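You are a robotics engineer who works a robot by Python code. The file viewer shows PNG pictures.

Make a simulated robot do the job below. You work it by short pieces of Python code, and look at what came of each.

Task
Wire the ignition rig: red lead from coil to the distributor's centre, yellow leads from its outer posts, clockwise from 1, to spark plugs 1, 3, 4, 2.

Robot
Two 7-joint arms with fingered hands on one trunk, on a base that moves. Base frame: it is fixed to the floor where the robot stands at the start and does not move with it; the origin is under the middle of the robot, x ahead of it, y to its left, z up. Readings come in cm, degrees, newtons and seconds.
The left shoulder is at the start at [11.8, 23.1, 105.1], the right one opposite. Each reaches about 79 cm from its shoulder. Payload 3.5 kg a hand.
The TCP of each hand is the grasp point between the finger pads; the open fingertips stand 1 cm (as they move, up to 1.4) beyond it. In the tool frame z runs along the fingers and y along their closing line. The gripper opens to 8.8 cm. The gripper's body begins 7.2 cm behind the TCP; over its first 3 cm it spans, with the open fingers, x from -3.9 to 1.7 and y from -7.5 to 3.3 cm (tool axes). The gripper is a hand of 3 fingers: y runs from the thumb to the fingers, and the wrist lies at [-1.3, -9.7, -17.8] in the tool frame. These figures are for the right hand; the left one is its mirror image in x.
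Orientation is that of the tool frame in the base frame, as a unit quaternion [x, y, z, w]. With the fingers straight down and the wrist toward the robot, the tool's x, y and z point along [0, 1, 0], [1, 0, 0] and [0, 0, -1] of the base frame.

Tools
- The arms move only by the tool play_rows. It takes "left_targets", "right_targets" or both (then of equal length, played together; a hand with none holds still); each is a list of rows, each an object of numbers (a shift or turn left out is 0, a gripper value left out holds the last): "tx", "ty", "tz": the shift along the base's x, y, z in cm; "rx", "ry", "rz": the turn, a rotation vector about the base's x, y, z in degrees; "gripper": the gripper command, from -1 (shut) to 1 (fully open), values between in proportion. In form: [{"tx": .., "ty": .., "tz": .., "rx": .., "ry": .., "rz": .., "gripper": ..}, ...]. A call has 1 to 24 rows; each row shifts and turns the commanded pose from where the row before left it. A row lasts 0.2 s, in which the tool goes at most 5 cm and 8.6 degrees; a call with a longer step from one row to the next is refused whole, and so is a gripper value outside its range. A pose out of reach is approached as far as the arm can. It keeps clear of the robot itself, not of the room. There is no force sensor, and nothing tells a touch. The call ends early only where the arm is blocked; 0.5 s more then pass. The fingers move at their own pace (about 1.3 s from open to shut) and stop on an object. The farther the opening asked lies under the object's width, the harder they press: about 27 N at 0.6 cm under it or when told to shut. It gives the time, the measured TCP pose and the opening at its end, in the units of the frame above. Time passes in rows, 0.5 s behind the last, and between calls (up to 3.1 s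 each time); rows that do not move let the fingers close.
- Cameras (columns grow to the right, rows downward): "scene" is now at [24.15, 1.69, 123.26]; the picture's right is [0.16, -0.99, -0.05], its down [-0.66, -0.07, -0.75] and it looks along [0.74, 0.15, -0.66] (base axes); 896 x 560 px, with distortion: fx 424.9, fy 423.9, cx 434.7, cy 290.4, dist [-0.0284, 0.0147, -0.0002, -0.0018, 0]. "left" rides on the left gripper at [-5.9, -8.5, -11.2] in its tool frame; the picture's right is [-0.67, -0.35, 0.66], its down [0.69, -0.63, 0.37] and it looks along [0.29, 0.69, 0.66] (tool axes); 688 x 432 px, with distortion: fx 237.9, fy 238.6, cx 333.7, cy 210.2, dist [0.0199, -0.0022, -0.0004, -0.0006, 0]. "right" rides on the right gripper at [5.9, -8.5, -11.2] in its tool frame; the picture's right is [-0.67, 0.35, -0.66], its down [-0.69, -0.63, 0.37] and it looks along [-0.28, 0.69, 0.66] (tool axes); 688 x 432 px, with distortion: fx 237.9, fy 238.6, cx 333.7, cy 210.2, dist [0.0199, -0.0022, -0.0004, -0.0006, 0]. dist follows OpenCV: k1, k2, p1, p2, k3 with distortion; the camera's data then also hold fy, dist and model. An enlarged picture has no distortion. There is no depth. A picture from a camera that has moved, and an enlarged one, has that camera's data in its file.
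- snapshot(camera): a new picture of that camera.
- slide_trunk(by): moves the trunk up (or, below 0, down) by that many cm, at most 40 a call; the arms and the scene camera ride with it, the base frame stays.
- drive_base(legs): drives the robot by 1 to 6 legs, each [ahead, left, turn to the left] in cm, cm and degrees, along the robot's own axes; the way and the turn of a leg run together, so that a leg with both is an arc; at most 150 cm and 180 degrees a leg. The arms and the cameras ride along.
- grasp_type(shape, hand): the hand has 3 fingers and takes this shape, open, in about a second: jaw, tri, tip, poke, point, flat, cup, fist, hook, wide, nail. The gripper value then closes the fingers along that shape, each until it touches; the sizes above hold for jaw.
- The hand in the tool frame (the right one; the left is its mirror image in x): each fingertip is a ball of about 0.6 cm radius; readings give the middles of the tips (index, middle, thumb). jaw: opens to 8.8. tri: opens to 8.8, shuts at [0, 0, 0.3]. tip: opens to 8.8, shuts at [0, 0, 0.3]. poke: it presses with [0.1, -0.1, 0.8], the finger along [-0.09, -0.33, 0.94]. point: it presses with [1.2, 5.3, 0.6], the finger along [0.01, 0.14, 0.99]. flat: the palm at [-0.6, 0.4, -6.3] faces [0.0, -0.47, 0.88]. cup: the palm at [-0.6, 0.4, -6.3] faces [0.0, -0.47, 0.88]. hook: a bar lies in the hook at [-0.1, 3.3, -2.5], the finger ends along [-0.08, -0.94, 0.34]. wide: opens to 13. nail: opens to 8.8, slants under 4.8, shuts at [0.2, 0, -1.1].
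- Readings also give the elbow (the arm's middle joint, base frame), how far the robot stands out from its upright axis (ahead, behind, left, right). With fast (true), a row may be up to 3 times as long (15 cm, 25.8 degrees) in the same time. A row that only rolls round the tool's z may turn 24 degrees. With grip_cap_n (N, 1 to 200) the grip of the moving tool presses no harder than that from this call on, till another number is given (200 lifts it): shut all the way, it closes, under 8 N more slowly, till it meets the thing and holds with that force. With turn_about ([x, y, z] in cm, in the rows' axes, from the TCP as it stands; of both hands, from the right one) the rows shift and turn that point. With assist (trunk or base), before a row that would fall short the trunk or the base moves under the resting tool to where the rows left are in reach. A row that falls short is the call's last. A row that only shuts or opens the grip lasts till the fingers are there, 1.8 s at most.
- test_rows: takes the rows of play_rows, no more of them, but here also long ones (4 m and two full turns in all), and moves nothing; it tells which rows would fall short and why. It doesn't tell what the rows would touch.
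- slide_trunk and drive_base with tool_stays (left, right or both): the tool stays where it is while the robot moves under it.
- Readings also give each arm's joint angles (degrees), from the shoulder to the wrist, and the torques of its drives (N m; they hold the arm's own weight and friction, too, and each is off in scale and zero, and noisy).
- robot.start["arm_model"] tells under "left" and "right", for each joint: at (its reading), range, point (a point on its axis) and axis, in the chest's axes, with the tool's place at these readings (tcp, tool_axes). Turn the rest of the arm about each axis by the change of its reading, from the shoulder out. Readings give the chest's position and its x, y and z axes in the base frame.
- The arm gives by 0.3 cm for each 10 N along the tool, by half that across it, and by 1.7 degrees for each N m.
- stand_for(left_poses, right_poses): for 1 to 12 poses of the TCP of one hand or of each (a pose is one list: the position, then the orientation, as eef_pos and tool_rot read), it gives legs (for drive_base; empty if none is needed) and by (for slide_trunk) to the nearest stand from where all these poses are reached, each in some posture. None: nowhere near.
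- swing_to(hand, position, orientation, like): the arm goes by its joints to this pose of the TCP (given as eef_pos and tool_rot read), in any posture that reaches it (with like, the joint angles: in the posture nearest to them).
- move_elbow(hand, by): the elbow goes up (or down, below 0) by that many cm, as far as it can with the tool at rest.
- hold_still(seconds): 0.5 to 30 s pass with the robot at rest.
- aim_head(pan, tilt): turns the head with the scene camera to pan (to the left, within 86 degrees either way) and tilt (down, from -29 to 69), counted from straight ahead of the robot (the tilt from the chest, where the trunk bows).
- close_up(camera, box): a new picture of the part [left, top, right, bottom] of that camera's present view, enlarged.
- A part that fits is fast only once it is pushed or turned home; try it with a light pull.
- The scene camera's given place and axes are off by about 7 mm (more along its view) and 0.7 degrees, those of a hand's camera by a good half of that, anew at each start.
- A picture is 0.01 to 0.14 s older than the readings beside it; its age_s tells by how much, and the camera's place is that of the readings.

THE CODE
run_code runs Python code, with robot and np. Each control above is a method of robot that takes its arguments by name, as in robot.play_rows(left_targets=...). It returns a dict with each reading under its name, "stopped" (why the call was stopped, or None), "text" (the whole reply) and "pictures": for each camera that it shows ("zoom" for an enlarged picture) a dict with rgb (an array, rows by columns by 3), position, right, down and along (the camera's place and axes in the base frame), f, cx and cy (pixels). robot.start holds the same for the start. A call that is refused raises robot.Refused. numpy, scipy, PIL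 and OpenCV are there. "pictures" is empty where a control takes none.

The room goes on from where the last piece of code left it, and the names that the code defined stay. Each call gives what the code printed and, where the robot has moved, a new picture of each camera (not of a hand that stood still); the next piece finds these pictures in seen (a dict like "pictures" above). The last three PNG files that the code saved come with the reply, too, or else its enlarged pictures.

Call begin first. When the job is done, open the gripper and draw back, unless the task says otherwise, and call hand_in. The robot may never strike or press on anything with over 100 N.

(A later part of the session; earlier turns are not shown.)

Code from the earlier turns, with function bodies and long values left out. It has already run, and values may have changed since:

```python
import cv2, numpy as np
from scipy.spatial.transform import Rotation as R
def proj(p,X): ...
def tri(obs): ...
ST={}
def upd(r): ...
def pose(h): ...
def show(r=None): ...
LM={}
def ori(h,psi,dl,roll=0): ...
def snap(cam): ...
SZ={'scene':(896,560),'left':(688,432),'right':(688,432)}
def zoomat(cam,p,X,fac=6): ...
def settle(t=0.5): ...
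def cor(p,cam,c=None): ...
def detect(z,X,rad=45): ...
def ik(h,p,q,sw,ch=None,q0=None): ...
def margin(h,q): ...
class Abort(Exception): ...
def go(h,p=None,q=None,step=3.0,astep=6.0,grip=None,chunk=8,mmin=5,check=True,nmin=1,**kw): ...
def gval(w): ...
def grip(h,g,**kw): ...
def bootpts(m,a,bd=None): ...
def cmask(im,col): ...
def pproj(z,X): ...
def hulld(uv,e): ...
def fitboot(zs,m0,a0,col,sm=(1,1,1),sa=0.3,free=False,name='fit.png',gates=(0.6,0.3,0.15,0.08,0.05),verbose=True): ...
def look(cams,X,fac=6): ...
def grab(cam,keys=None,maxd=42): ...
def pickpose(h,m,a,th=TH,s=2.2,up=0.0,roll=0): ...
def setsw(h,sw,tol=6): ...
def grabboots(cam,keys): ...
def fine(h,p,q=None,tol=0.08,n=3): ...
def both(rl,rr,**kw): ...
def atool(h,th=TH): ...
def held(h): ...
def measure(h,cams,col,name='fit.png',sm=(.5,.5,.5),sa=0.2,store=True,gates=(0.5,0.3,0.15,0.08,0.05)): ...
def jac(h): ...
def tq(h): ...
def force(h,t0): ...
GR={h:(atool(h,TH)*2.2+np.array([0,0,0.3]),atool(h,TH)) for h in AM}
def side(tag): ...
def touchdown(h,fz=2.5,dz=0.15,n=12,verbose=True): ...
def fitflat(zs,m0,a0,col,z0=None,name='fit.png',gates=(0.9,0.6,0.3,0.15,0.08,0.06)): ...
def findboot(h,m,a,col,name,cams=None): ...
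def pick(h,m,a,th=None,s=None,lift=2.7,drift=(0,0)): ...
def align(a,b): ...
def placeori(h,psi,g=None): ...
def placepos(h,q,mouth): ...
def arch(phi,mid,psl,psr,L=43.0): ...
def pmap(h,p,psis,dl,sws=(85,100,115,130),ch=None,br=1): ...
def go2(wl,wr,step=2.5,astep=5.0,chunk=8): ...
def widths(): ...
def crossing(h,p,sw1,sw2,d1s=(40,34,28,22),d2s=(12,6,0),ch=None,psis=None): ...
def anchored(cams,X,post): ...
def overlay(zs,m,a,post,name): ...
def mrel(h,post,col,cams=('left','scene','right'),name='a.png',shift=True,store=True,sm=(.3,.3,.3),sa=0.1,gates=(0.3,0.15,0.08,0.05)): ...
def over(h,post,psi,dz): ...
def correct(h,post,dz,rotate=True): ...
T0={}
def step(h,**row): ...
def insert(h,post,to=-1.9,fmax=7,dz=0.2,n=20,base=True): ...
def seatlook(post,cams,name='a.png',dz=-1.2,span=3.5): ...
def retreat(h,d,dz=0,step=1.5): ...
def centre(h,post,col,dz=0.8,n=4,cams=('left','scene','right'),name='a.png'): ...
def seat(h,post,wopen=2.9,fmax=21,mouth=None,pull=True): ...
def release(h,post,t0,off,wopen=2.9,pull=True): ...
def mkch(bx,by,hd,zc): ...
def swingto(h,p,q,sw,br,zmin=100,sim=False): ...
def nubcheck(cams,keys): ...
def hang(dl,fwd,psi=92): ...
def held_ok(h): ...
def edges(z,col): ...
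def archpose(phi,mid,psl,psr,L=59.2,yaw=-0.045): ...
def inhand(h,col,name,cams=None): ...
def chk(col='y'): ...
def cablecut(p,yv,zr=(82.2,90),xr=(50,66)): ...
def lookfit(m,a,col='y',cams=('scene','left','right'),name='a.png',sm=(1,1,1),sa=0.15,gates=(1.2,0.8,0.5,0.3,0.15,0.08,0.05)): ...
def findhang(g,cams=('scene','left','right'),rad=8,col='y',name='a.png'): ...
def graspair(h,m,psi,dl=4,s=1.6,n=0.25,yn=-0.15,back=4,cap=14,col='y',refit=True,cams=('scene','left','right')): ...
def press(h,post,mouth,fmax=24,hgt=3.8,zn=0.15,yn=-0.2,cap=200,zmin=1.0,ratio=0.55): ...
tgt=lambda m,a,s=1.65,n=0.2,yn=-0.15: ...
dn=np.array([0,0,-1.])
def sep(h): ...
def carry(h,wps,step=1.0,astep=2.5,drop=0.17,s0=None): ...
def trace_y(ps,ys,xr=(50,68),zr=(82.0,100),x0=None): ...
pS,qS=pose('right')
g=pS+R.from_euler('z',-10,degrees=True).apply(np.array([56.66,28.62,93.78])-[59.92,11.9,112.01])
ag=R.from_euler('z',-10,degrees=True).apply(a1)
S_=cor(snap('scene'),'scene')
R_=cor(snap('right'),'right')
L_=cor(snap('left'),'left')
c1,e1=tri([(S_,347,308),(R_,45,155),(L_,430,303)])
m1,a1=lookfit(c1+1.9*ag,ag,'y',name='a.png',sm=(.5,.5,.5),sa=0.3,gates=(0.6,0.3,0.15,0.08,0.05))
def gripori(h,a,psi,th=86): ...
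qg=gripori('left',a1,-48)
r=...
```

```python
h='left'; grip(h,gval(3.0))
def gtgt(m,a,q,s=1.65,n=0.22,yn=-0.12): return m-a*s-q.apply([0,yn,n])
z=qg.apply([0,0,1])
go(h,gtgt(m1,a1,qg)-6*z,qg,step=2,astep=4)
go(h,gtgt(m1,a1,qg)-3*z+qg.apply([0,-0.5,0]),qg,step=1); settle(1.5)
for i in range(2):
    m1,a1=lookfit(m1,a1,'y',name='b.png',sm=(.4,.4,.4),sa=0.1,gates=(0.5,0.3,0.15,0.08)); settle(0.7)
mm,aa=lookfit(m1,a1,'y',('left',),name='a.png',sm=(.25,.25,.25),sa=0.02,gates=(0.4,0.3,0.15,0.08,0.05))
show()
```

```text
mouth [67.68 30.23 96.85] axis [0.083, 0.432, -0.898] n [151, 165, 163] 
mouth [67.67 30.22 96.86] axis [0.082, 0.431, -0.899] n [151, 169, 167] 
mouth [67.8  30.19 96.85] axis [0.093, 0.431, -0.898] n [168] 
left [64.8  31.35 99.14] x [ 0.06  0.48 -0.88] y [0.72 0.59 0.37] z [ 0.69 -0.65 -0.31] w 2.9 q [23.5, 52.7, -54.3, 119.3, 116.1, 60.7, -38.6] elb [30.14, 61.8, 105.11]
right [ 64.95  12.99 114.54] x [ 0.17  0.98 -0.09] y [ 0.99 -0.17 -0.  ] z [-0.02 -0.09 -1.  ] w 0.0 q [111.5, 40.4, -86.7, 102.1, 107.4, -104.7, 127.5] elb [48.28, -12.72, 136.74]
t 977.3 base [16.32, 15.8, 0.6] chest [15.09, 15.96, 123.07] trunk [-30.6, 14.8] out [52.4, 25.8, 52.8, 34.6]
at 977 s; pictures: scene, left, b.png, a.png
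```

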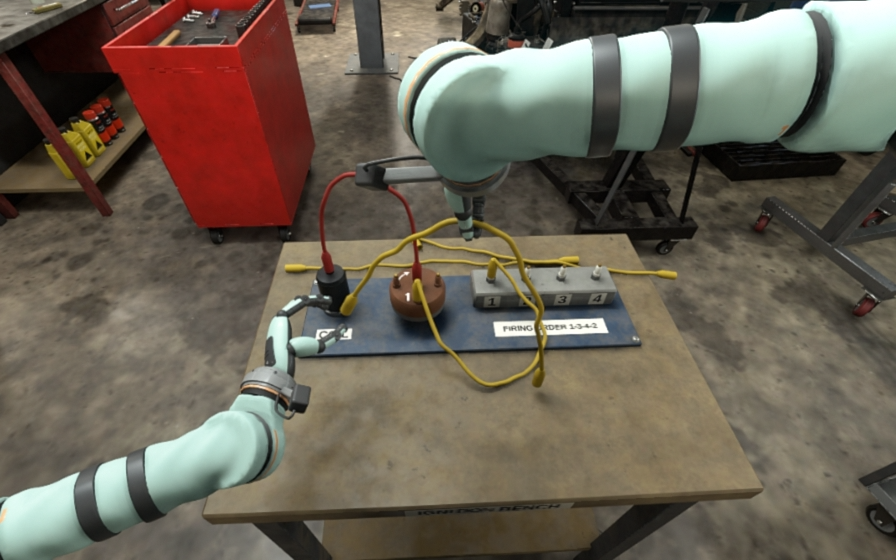

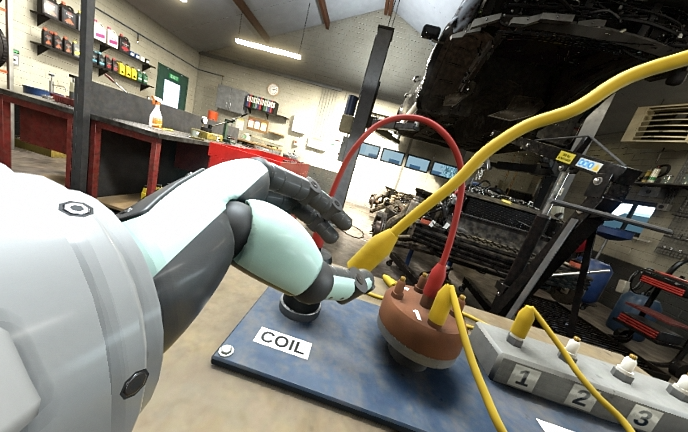

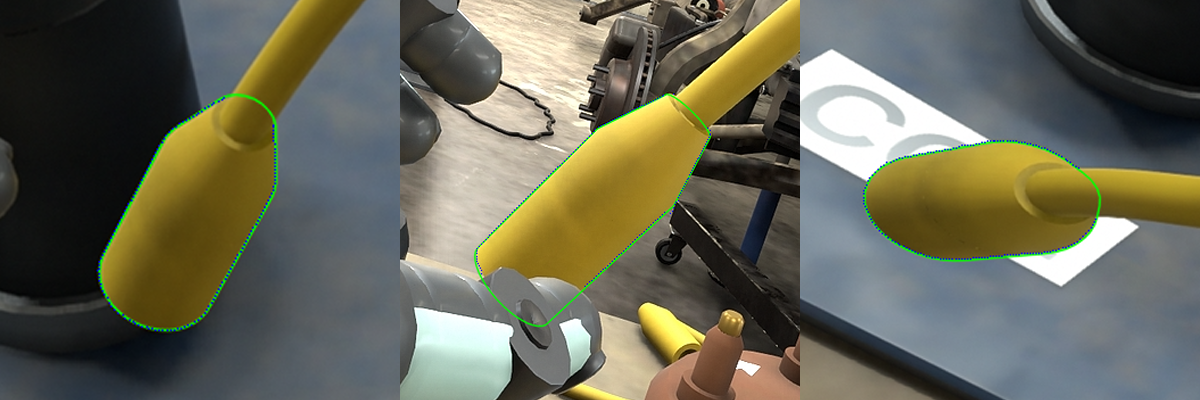

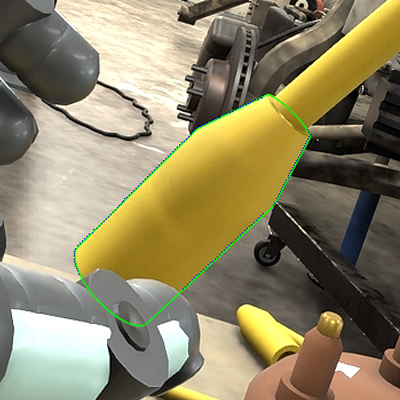

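```python
h='left'; m=(m1+mm)/2; a=a1; qg=gripori(h,a,-48)
T=gtgt(m,a,qg,s=1.75,n=0.22); go(h,T,qg,step=0.6); print(fine(h,T,qg,n=3,tol=0.08))
m_,a_=lookfit(m,a,'y',('left','right'),name='b.png',sm=(.15,.15,.15),sa=0.02,gates=(0.3,0.15,0.08,0.05))
p_,q_=pose(h); e=q_.inv().apply(m_-1.75*a_-p_); print('tool',e)
if abs(e[2]-0.22)<0.13 and abs(e[1]+0.12)<0.3:
    grip(h,-1,grip_cap_n=14); settle(0.8); p_,q_=pose(h); GR[h]=(q_.inv().apply(m_-p_),q_.inv().apply(a_)); print('closed',sep(h),ST[h+'_gripper_width'],ST[h+'_fingertips'])
    inhand(h,'y','a.png',cams=['left','right'])
```

```text
[-0.12  0.05 -0.08]
mouth [67.69 30.22 96.82] axis [0.067, 0.443, -0.894] n [147, 157] 
tool [-0.06 -0.07  0.31]
closed 2.34 0.92 [[-0.79, 1.06, 0.4], [0.68, 1.08, 0.28], [0.05, -1.27, 0.34]]
left s 1.73 nearest [-0.02  0.01  0.36] theta 87 ay -0.01 n [146, 176] w 0.92
at 985 s; pictures: scene, left, b.png, a.png
```

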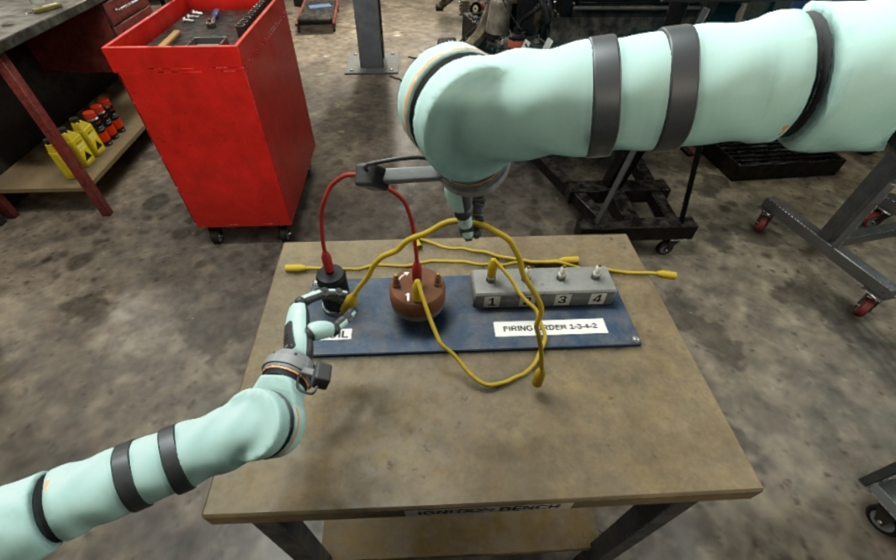

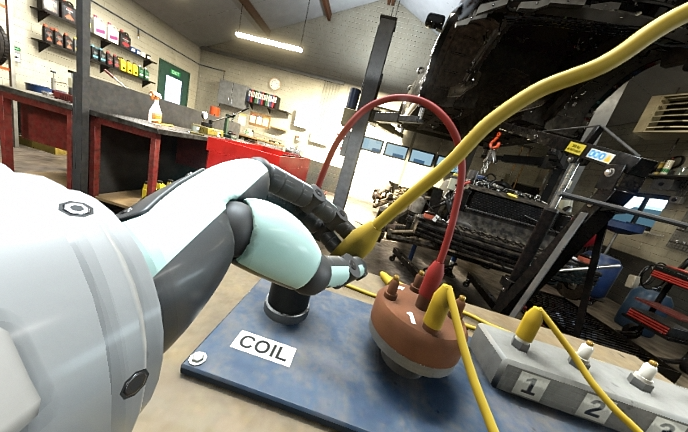

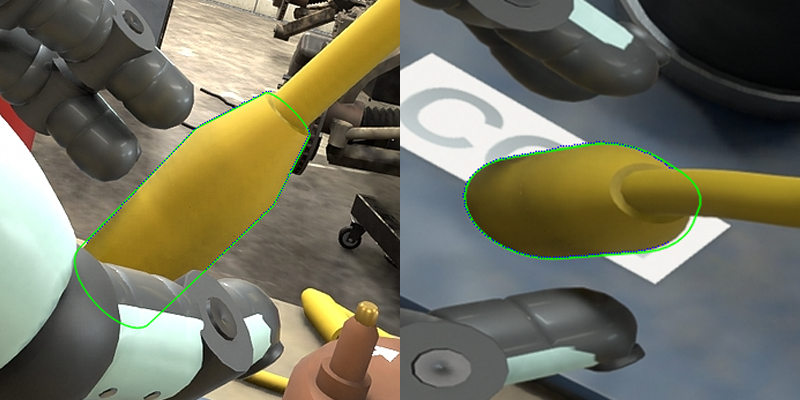

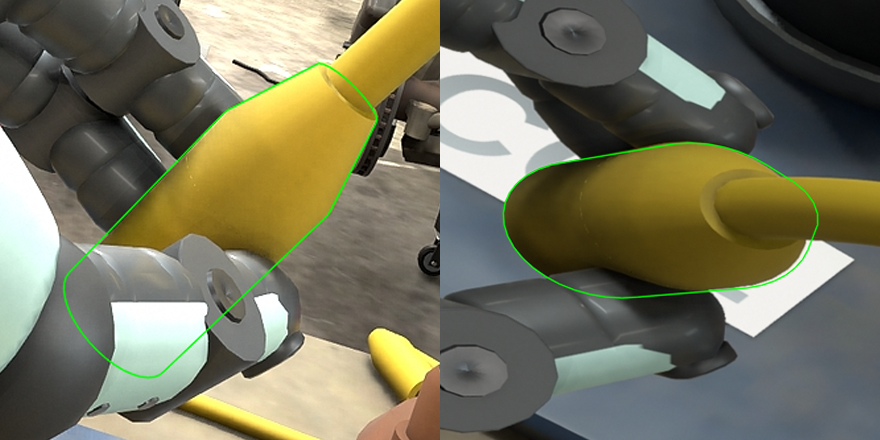

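```python
h='left'
def ringpt(S): p,q=pose(S); return p+q.apply([0,0,-2.3])
def chord(G,S): m,a=held(G); return round(float(np.linalg.norm(m-4.2*a-ringpt(S))),1)
def two(G,S,mouth,qG,pS,qS,step=0.7,astep=2.0):
    w={G:(placepos(G,qG,mouth),qG),S:(np.array(pS,float),qS)}
    go2(w['left'],w['right'],step=step,astep=astep); print('  sep',sep(G),'chord',chord(G,S))
    if sep(G)<2.05: raise Abort('grip weak')
print(chord('left','right'))
qG=placeori(h,-44)
two('left','right',(68.5,26.8,95.6),qG,(65.5,14.6,114.3),ori('right',78,97)); settle()
inhand(h,'y','a.png',cams=['left','right']); show()
```

```text
22.4
  sep 2.34 chord 20.8
left s 1.79 nearest [-0.04 -0.21  0.43] theta 85 ay -0.007 n [141, 153] w 0.92
left [68.4  27.19 97.38] x [-0.03  0.04 -1.  ] y [0.69 0.72 0.01] z [ 0.72 -0.69 -0.05] w 0.92 q [24.1, 36.9, -51.4, 106.5, 114.2, 58.6, -17.7] elb [31.19, 55.37, 100.01]
right [ 65.49  14.7  114.18] x [ 0.22  0.97 -0.12] y [ 0.98 -0.22  0.  ] z [-0.03 -0.12 -0.99] w 0.0 q [113.3, 34.8, -88.8, 96.3, 109.9, -106.9, 129.7] elb [48.98, -9.77, 137.15]
t 988.9 base [16.32, 15.8, 0.6] chest [15.09, 15.95, 123.07] trunk [-30.6, 14.8] out [54.5, 25.8, 46.6, 31.8]
at 989 s; pictures: scene, right, left, a.png
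```

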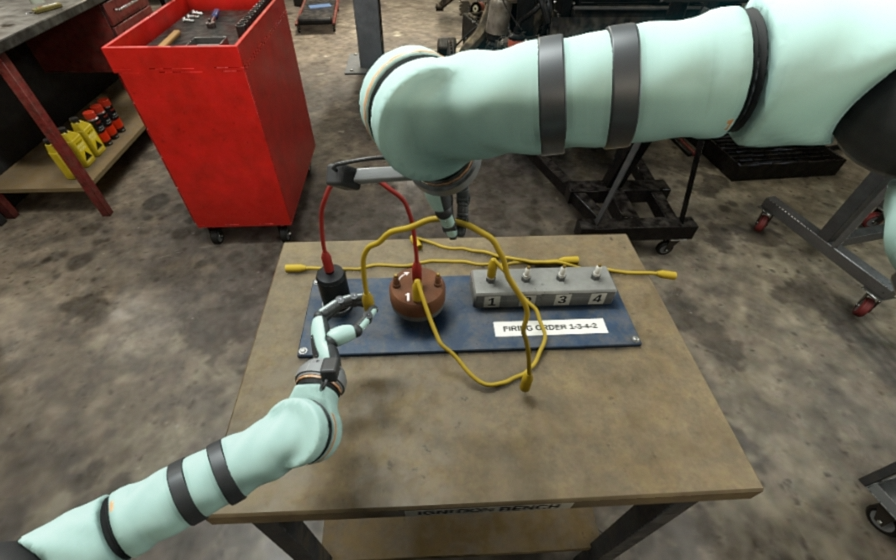

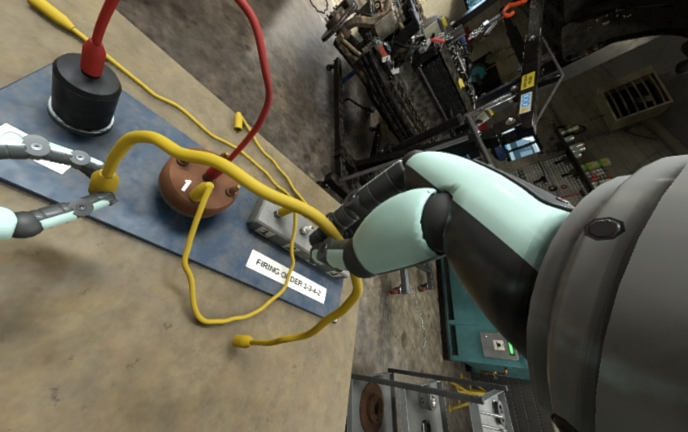

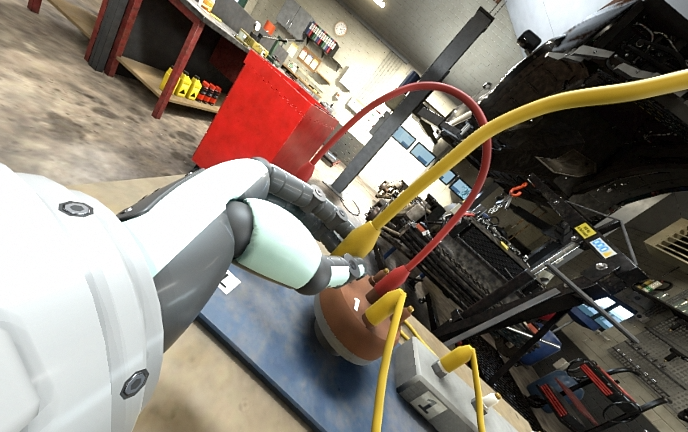

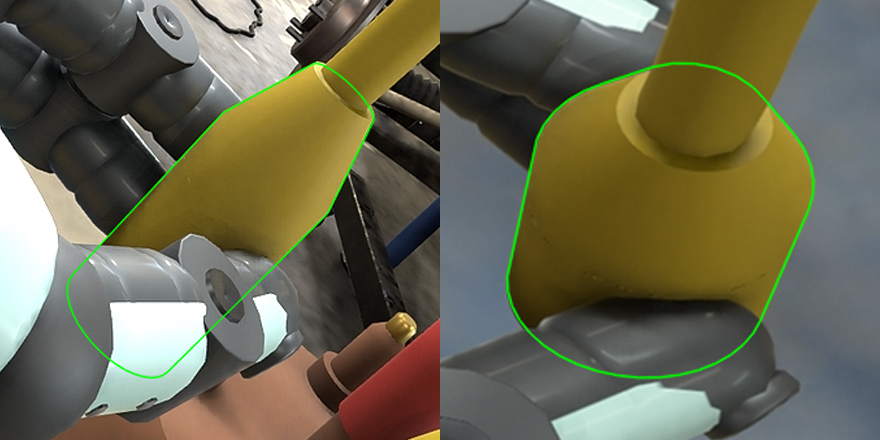

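```python
h='left'; setsw(h,88); print(sep(h))
qG=placeori(h,-42)
two('left','right',(74,26.5,95.3),qG,(69.5,15.3,113.8),ori('right',75,98))
two('left','right',LM['DL']+[0,0,2.0],qG,(72.3,14.4,113.0),ori('right',70,98)); settle(1)
m,a=mrel(h,'DL','y'); show()
zs=seatlook('DL',('left','scene','right'),name='b.png',dz=1.2,span=8)
```

```text
left sw 88 [48.8, 47.0, -83.5, 106.9, 112.7, 83.3, -4.3]
2.34
  sep 2.34 chord 20.4
  sep 2.37 chord 20.0
    scene nub offset cm [0.034, 0.068] area 1.1
mouth [79.1  23.88 95.09] axis [0.025, -0.033, -0.999] n [122, 77, 56] 
left ['left', 'scene', 'right'] s 1.42 nearest [-0.02 -0.25  0.16] theta 83 | mouth-nub [-0.12  0.02  2.41] tilt 2.4 w 0.89
left [79.11 24.21 96.5 ] x [-0.06  0.06 -1.  ] y [0.67 0.74 0.  ] z [ 0.74 -0.67 -0.08] w 0.89 q [58.1, 34.7, -82.4, 81.1, 125.5, 69.1, 3.6] elb [44.82, 50.69, 109.53]
right [ 72.21  14.33 112.97] x [ 0.34  0.93 -0.14] y [ 0.94 -0.34  0.01] z [-0.04 -0.13 -0.99] w 0.0 q [110.0, 27.7, -89.8, 75.9, 107.9, -106.4, 122.7] elb [49.69, -6.42, 134.21]
t 997.2 base [16.32, 15.8, 0.6] chest [15.13, 15.94, 123.15] trunk [-30.6, 14.8] out [65.1, 25.8, 41.3, 30.7]
at 999 s; pictures: scene, right, left, a.png, b.png
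```

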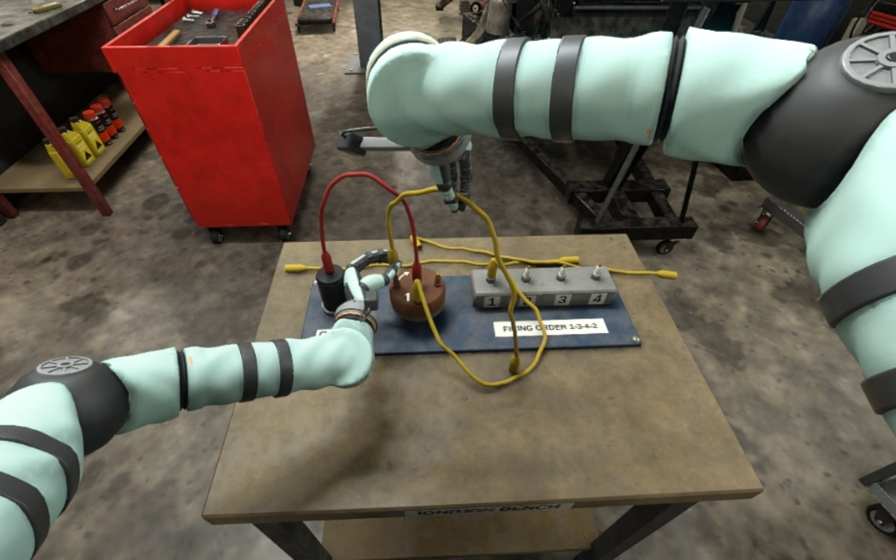

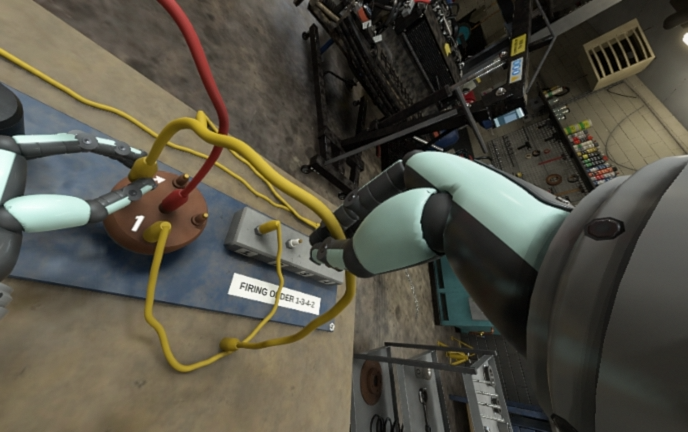

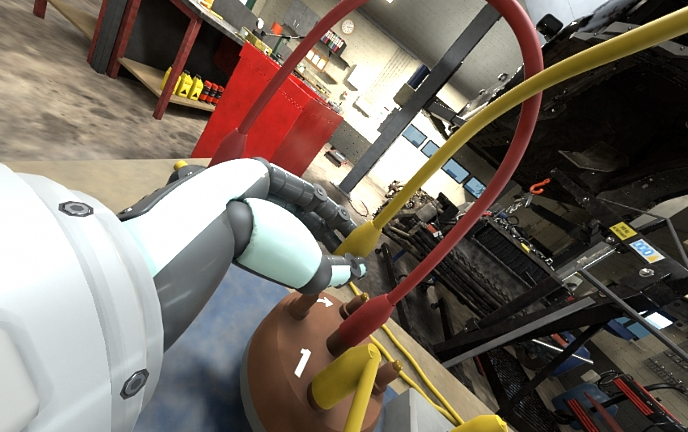

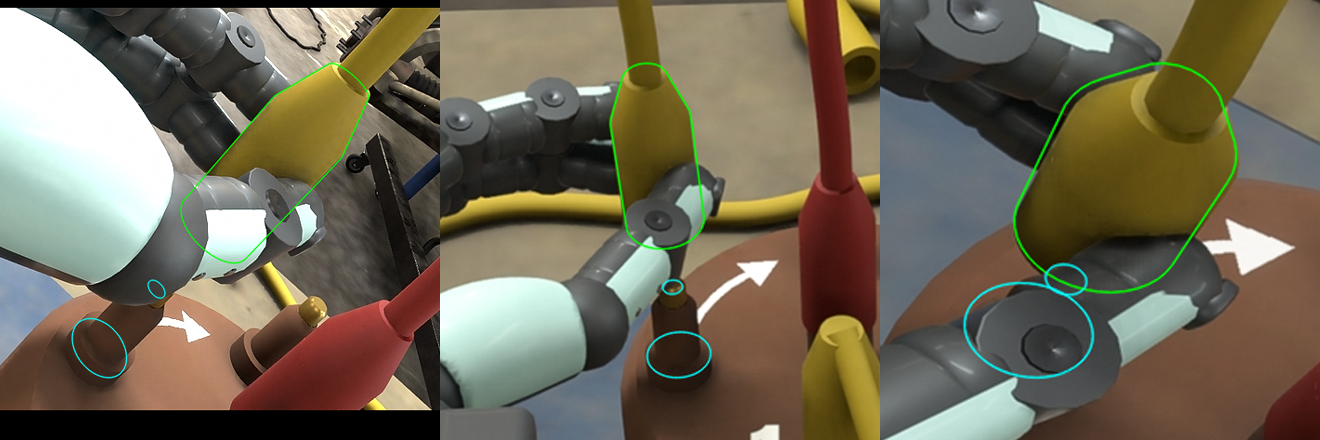

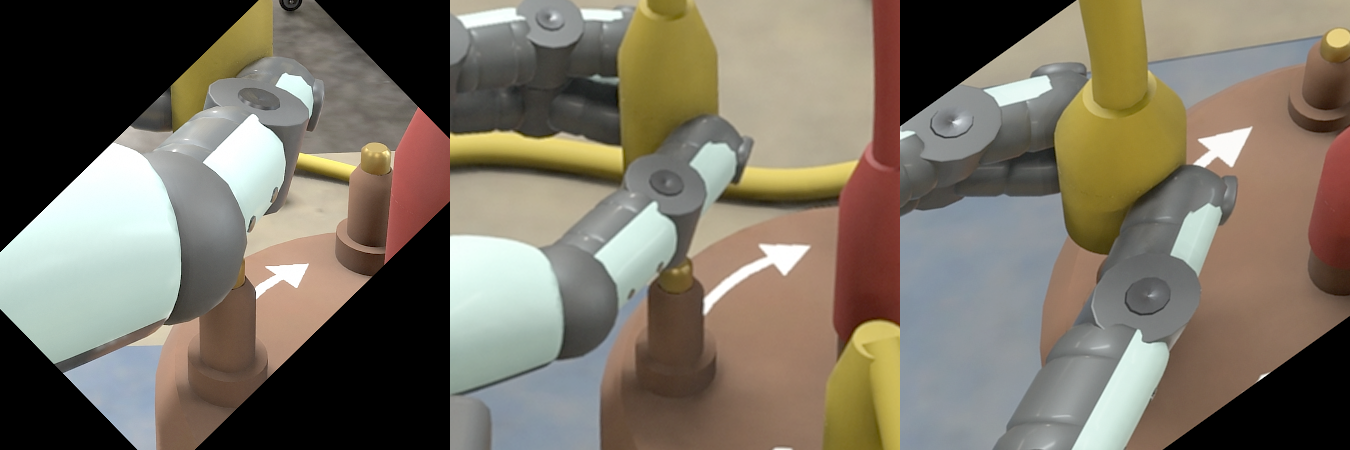

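```python
h='left'
nubcheck(['left','scene','right'],['DL','DB','DR','P2'])
def mrel2(h,post,refs,cams=('left','scene','right'),name='a.png',col='y',sm=(.3,.3,.3),sa=0.08,store=True):
    m,a=held(h); zs=[]
    for c in cams:
        p=cor(snap(c),c); W,H=SZ[c]; offs=[]
        for k in refs:
            u,v=proj(p,LM[k])
            if not(15<u<W-15 and 15<v<H-15) or (LM[k]-p['position'])@p['along']<3: continue
            z=cor(zoomat(c,p,LM[k]),c); b,(u,v),rpx=detect(z,LM[k],rad=20)
            if b is not None and b[4]>0.75:
                s=((LM[k]-z['position'])@z['along'])/z['f']; o=((b[1]-u)*z['right']+(b[2]-v)*z['down'])*s
                r=LM[k]-z['position']; r/=np.linalg.norm(r); o=o-r*(o@r)
                if np.linalg.norm(o)<0.45: offs.append(o)
        zz=anchored((c,),m-1.0*a,None)
        if not zz: continue
        z=zz[0]
        if offs: z['position']=z['position']-np.mean(offs,0)
        print('   ',c,len(offs),np.round(np.mean(offs,0),2) if offs else None); zs.append(z)
    m,a=fitboot(zs,m,a,col,sm=sm,sa=sa,name=None,gates=(0.4,0.25,0.15,0.1,0.07)); overlay(zs,m,a,post,name)
    p,q=pose(h); g=(q.inv().apply(m-p),q.inv().apply(a)); c=g[0]-g[1]*(g[0]@g[1])
    print(h,'s',round(g[0]@g[1],2),'nearest',c,'theta',round(np.degrees(np.arccos(g[1][2]))),'| mouth-nub',m-LM[post],'tilt',round(np.degrees(np.arccos(-a[2])),1),'sep',sep(h))
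    if store: GR[h]=g
    return m,a
p_,q_=pose(h); GR[h]=(q_.inv().apply(LM['DL']+[0,0.08,2.15]-p_),q_.inv().apply(dn))
m,a=mrel2(h,'DL',['DL','DB','DR'])
```

```text
left DB offset (base axes) [ 0.07 -0.02  0.19] 1.44
scene DL offset (base axes) [-0.05 -0.03 -0.05] 1.12
scene DR offset (base axes) [ 0.01 -0.01  0.01] 1.55
scene P2 offset (base axes) [ 0.04 -0.03  0.04] 1.65
right DB offset (base axes) [-0.11 -0.08 -0.02] 1.77
right DR offset (base axes) [-0.12 -0.09 -0.02] 1.75
right P2 offset (base axes) [-0.13 -0.1  -0.02] 1.34
    left 1 [ 0.1  -0.04  0.19]
    scene 2 [-0.02 -0.02 -0.02]
    right 2 [-0.11 -0.09 -0.04]
mouth [79.28 23.94 94.85] axis [0.016, -0.018, -1.0] n [118, 77, 108] 
left s 1.65 nearest [-0.03 -0.08  0.26] theta 84 | mouth-nub [0.06 0.09 2.18] tilt 1.4 sep 2.3
at 1003 s; pictures: a.png
```

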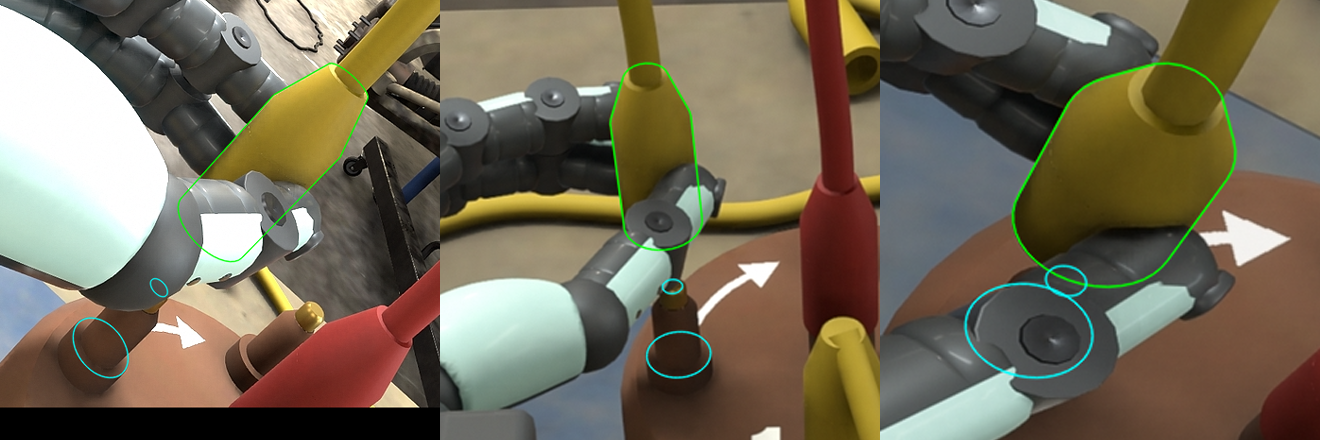

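```python
h='left'; pS,qS=pose('right')
two('left','right',LM['DL']+[0,0,0.8],pose(h)[1],pS+[0,0,-2.0],qS,step=0.4); settle()
correct(h,'DL',0.65,rotate=False)
insert(h,'DL',fmax=6.5)
print(chord('left','right'),sep(h))
zs=seatlook('DL',('left','scene','right'),name='b.png',dz=0.3,span=7)
```

```text
sep 2.38 chord 19.5
   [0.15 0.04 0.49] [ 0. -0. -0.] 0.91
   [ 0.15 -0.01  0.39] [0.54 0.12 0.23] 0.91
   [ 0.   -0.11  0.28] [ 0.78 -0.41  0.03] 0.91
   [ 0.07  0.06 -0.02] [ 1.49 -0.79 -0.2 ] 0.91
   [-0.13 -0.11 -0.11] [ 1.44 -0.16 -0.26] 0.91
   [ 0.14  0.06 -0.46] [ 1.47 -0.88  0.11] 0.91
   [-0.08  0.09 -0.68] [ 3.4  -0.11  0.55] 0.91
   [ 0.02  0.03 -0.69] [0.95 1.75 3.47] 0.91
   [ 0.01  0.07 -0.77] [2.41 1.75 5.39] 0.89
   [ 0.04  0.05 -0.92] [2.69 1.7  4.32] 0.87
   [ 0.03 -0.05 -1.15] [2.14 2.14 4.6 ] 0.87
   [ 0.04  0.02 -1.24] [1.44 3.18 8.14] 0.87
21.2 2.42
at 1012 s; pictures: scene, right, left, b.png
```

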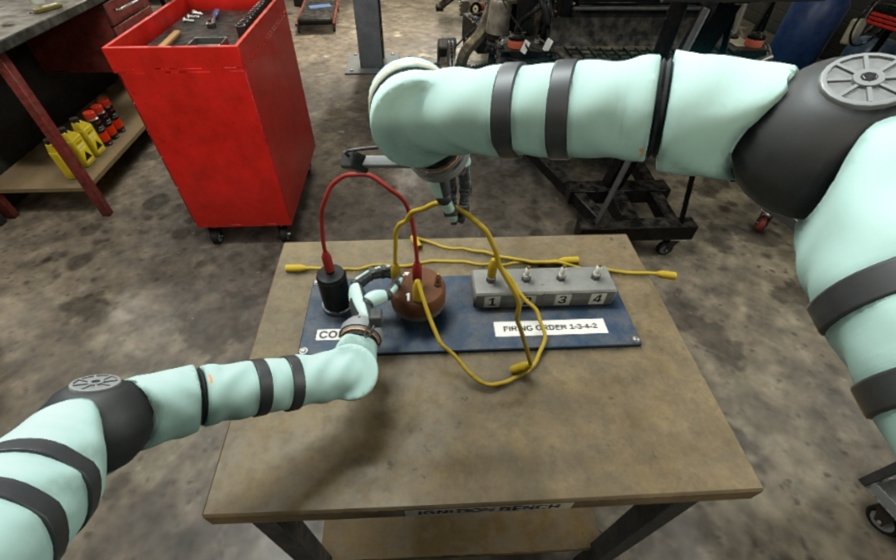

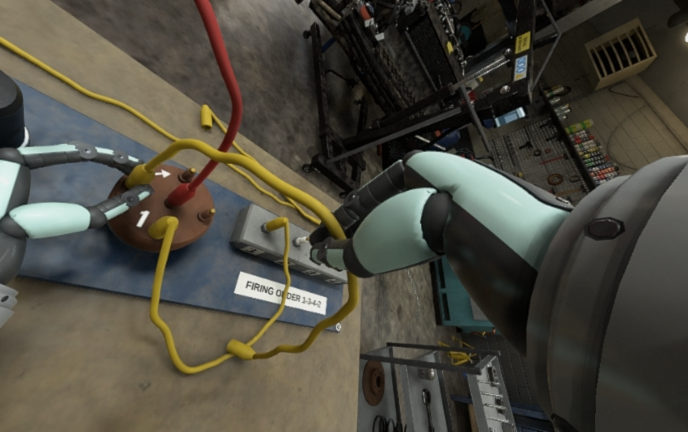

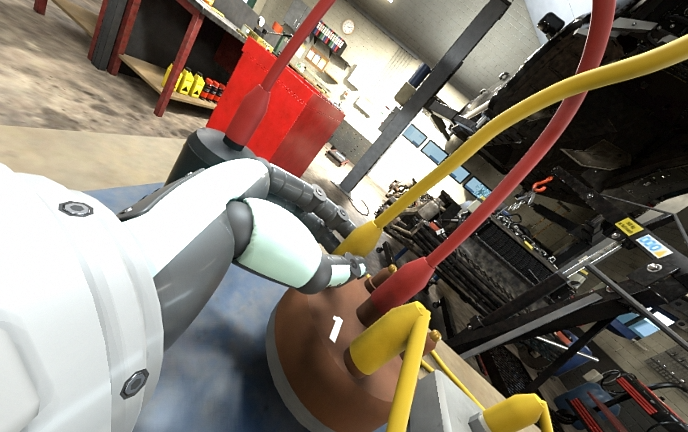

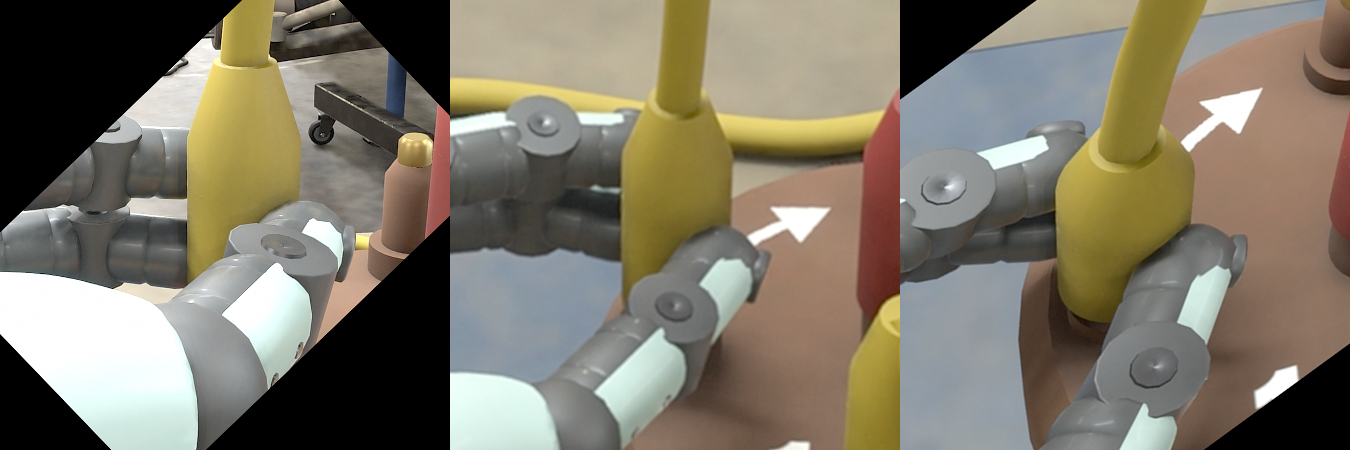

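```python
def ease(h,w=2.9):
    for i in range(7):
        step(h,tz=0.12); F=force(h,T0[h])
        if F[2]<2.0: break
    print('eased',F); grip(h,gval(w)); settle()
step('right',tz=-0.6)
h='left'; m,a=held(h); p_,q_=pose(h); print('boot axis in tool',q_.inv().apply(np.r_[LM['DL'][:2],p_[2]]-p_))
ease(h)
t0,off=press(h,'DL',-1.25,zn=0.2,yn=-0.1,fmax=21)
zs=seatlook('DL',('left','scene','right'),name='b.png',dz=0.3,span=7)
```

```text
boot axis in tool [-0.02 -0.12  0.28]
eased [2.02 0.29 1.32]
fine [ 0.07 -0.02 -0.03]
0.11 [[-0.72, 0.63, 0.41], [0.63, 0.87, 0.45], [-0.08, -0.97, 0.18]] [4.15 2.05 2.03]
   [-0.08  0.1   2.62] [0.62 3.24 7.38] side y,z 2.8 -1.7 0.11
   [-0.05  0.09  2.49] [ 0.8   3.39 11.27] side y,z 3.1 -1.7 0.1
   [0.11 0.04 2.47] [ 1.09  3.36 13.79] side y,z 3.2 -1.4 0.09
   [0.07 0.04 2.25] [ 2.97  2.76 12.64] side y,z 4.0 0.4 0.09
   [-0.    0.12  2.  ] [ 2.38  3.43 12.85] side y,z 4.1 -0.5 0.08
   [-0.    0.12  1.97] [ 1.81  4.11 17.21] side y,z 4.3 -1.4 0.08
   [-0.04  0.13  1.96] [ 1.11  4.52 20.54] side y,z 4.1 -2.2 0.08
   [-0.17  0.12  1.97] [ 1.09  4.87 24.24] side y,z 4.3 -2.5 0.08
at 1028 s; pictures: scene, right, left, b.png
```

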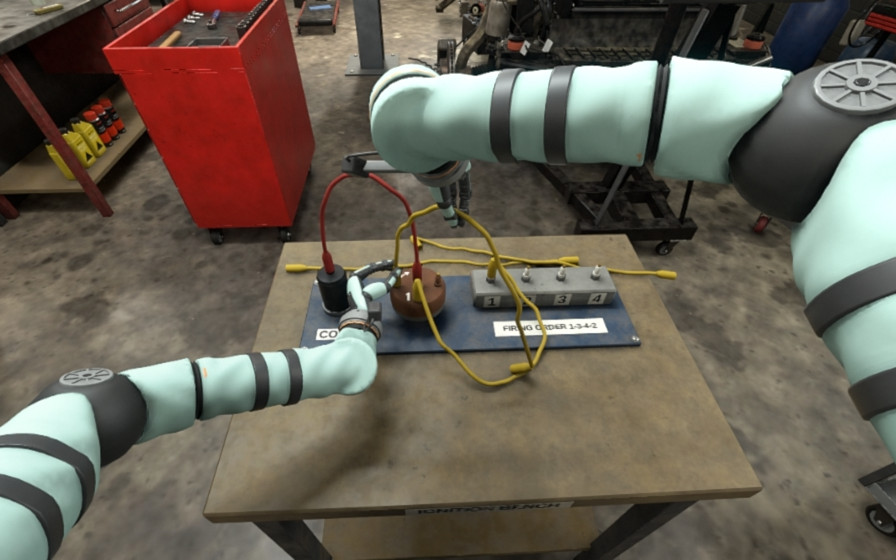

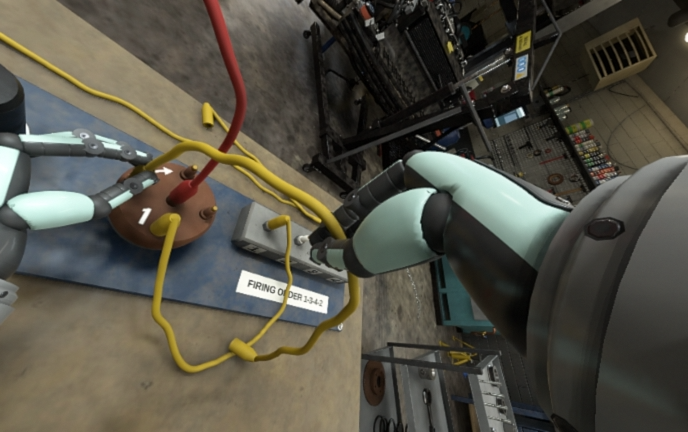

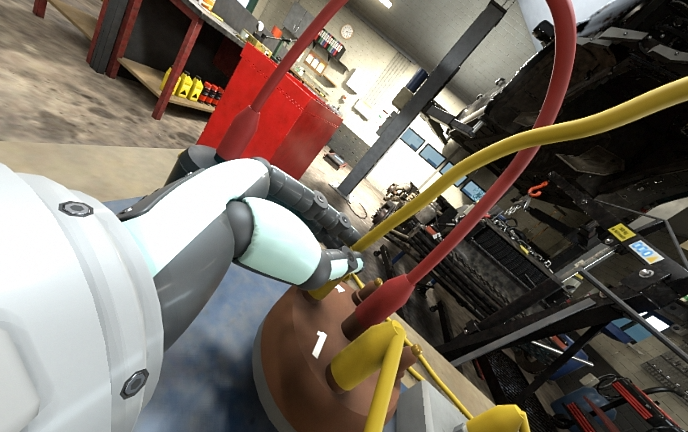

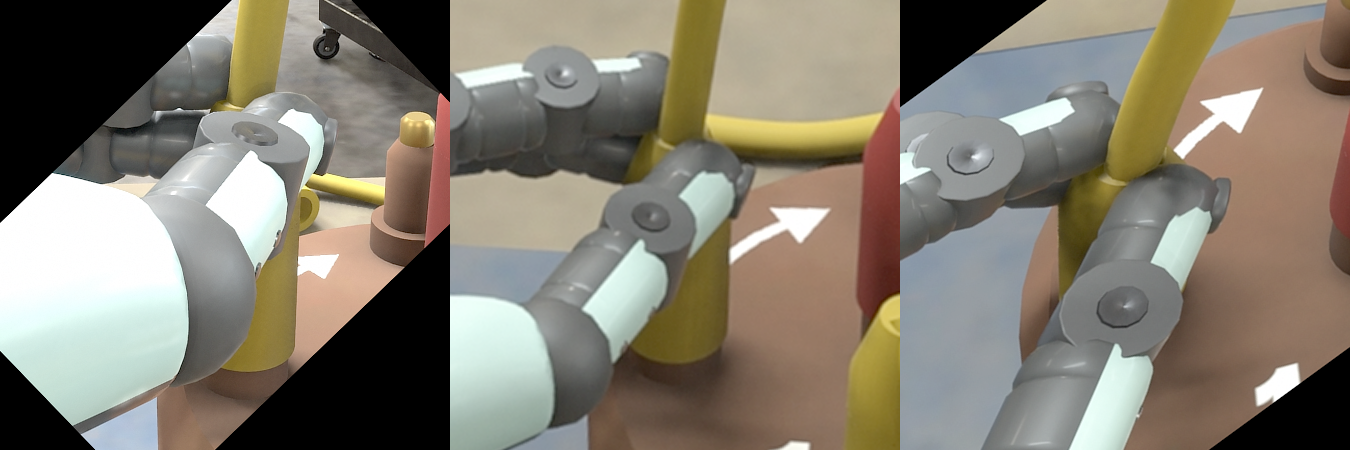

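```python
h='left'; release(h,'DL',t0,off)
step(h,tz=0.8); retreat(h,7,dz=1.5,step=0.8); settle()
zs=seatlook('DL',('left','scene','right'),name='b.png',dz=0.3,span=7)
go(h,(62,26,99),ori(h,-45,6),step=2)
tailDL=LM['DL']+[0,0,2.3]
qS=ori('right',66,106); pS=np.array([71.5,18.3,115.6])-qS.apply([0,0,-2.3]); print(pS,np.linalg.norm(ringpt('right')-tailDL),np.linalg.norm(np.array([71.5,18.3,115.6])-tailDL))
go('right',pS,qS,step=0.6,astep=2); settle(2); show()
```

```text
pull [-0.03 -0.07  2.15] [ 2.06  2.92 -3.55]
[ 71.24  17.72 113.39] 21.212460378467092 22.71164359104472
left [62.09 25.98 98.79] x [-0.07  0.07 -0.99] y [ 0.71  0.71 -0.  ] z [ 0.7 -0.7 -0.1] w 2.98 q [45.9, 50.0, -84.7, 121.7, 110.1, 93.2, -17.3] elb [38.48, 58.86, 108.67]
right [ 71.44  17.85 113.3 ] x [ 0.39  0.88 -0.28] y [ 0.91 -0.41 -0.  ] z [-0.11 -0.25 -0.96] w 0.0 q [113.4, 14.3, -92.7, 59.2, 118.1, -116.7, 122.9] elb [49.13, 0.95, 133.76]
t 1041.5 base [16.32, 15.8, 0.6] chest [15.26, 15.95, 123.11] trunk [-30.6, 14.8] out [59.7, 25.8, 49.3, 30.5]
at 1042 s; pictures: scene, right, left, b.png
```

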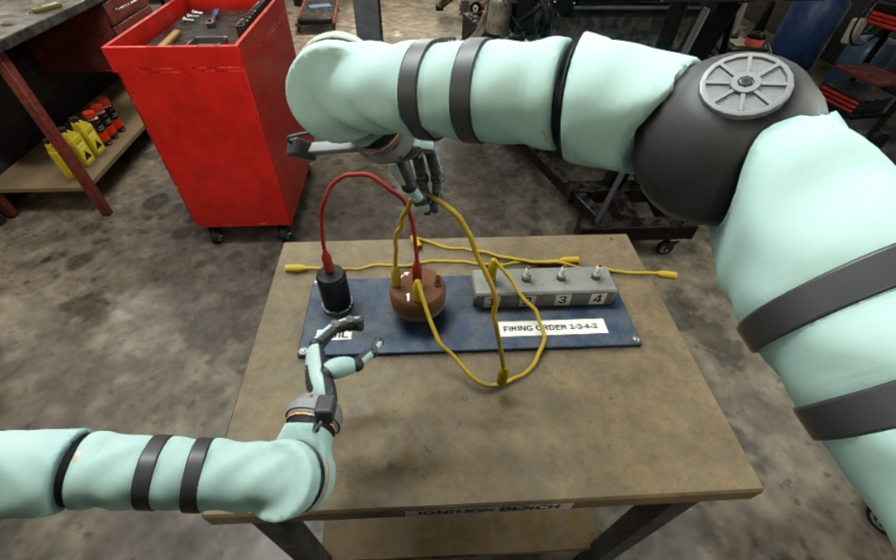

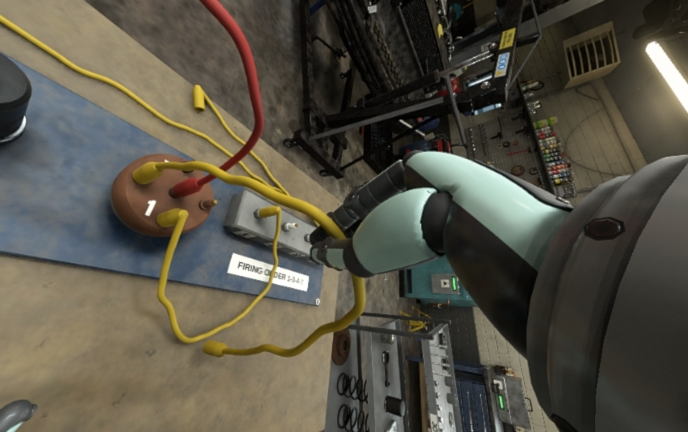

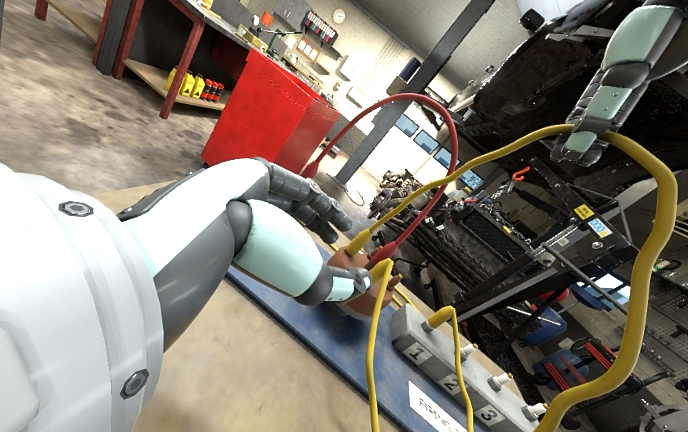

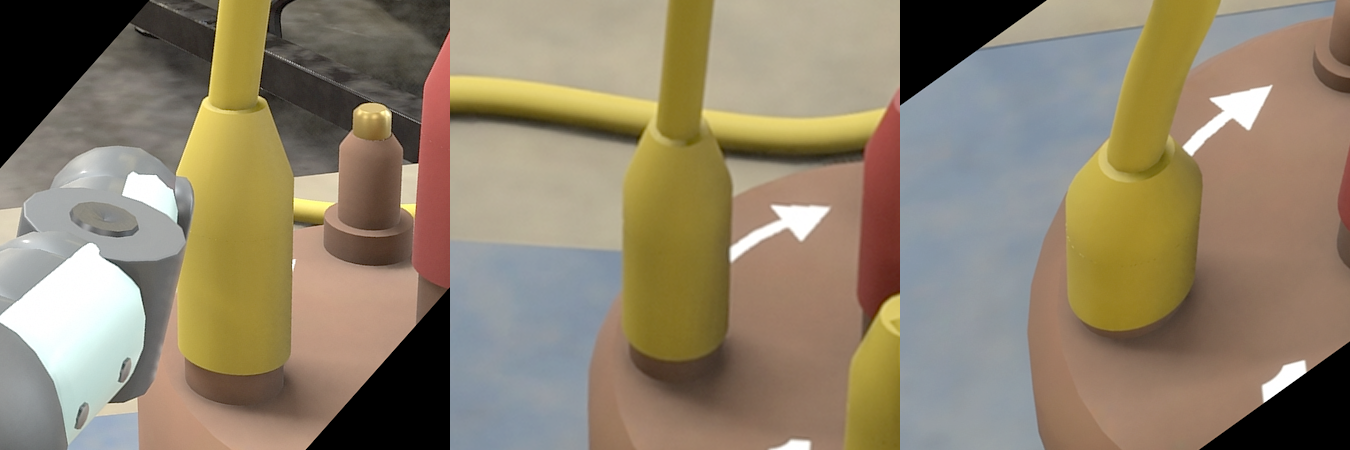

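```python
S_=cor(snap('scene'),'scene'); R_=cor(snap('right'),'right')
c2,e2=tri([(S_,502,377),(R_,213,348)]); print(c2,e2)
m2,a2=lookfit(c2+2*dn,dn,'y',cams=('scene','right'),name='b.png',sm=(.5,.5,.5),sa=0.05,gates=(0.5,0.3,0.15,0.08,0.05))
for b in [(16.3,15.8),(18,8),(19,0),(19,-6)]:
    ch=mkch(b[0],b[1],0,123); print('base',b)
    for P,ps,dl in [(m2+[0,0,1.7],-35,10),((84.3,-7.2,94),-35,6),((84.3,-7.2,90.3),-35,6),((84.3,-7.2,90.3),-45,6)]:
        r=ik('left',np.array(P,float),ori('left',ps,dl),90,ch); print('  L',P,ps,(np.round(r[0][1]).astype(int).tolist(),np.round(r[1])) if r and r[0] else None)
    for P,ps,dl in [((71.4,17.8,113.3),66,106),((76,8,107),80,92)]:
        r=ik('right',np.array(P,float),ori('right',ps,dl),104,ch); print('  R',P,(np.round(r[0][0]).astype(int).tolist(),np.round(r[1])) if r and r[0] else None)
```

```text
[62.63  6.25 86.67] [0.04 0.04]
mouth [62.92  5.59 85.01] axis [0.007, -0.006, -1.0] n [97, 167] 
base (16.3, 15.8)
  L [62.92  5.59 86.71] -35 ([64, -3, -109, 68, 126, 117, -10], array([ 44.,  31., 105.]))
  L (84.3, -7.2, 94) -35 None
  L (84.3, -7.2, 90.3) -35 None
  L (84.3, -7.2, 90.3) -45 None
  R (71.4, 17.8, 113.3) ([109, 14, -81, 60, 113, -128, 128], array([ 50.,  -0., 131.]))
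  R (76, 8, 107) ([98, 40, -86, 84, 89, -88, 106], array([ 51., -15., 129.]))
base (18, 8)
  L [62.92  5.59 86.71] -35 ([62, 12, -110, 86, 114, 127, -16], array([ 47.,  31., 105.]))
  L (84.3, -7.2, 94) -35 None
  L (84.3, -7.2, 90.3) -35 None
  L (84.3, -7.2, 90.3) -45 None
  R (71.4, 17.8, 113.3) ([113, -4, -79, 36, 111, -127, 122], array([ 49.,   1., 130.]))
  R (76, 8, 107) ([101, 28, -85, 78, 91, -93, 113], array([ 53., -16., 129.]))
base (19, 0)
  L [62.92  5.59 86.71] -35 ([56, 26, -109, 99, 104, 125, -16], array([ 47.,  31., 105.]))
  L (84.3, -7.2, 94) -35 ([70, -1, -91, 41, 137, 74, 5], array([ 49.,  15., 109.]))
  L (84.3, -7.2, 90.3) -35 ([66, -15, -91, 11, 133, 59, 21], array([ 45.,   9., 107.]))
  L (84.3, -7.2, 90.3) -45 ([66, -1, -92, 33, 129, 58, 21], array([ 48.,  15., 107.]))
  R (71.4, 17.8, 113.3) None
  R (76, 8, 107) ([104, 14, -84, 63, 93, -95, 114], array([ 54., -17., 128.]))
base (19, -6)
  L [62.92  5.59 86.71] -35 ([49, 38, -103, 104, 101, 115, -13], array([ 44.,  31., 105.]))
  L (84.3, -7.2, 94) -35 ([67, 13, -89, 57, 133, 78, 3], array([ 50.,  16., 109.]))
  L (84.3, -7.2, 90.3) -35 ([64, 7, -91, 45, 131, 73, 10], array([ 49.,  14., 107.]))
  L (84.3, -7.2, 90.3) -45 ([63, 13, -89, 50, 125, 62, 17], array([ 49.,  17., 107.]))
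  R (71.4, 17.8, 113.3) None
  R (76, 8, 107) ([107, -1, -83, 42, 94, -93, 106], array([ 51., -15., 127.]))
at 1045 s; pictures: b.png
```

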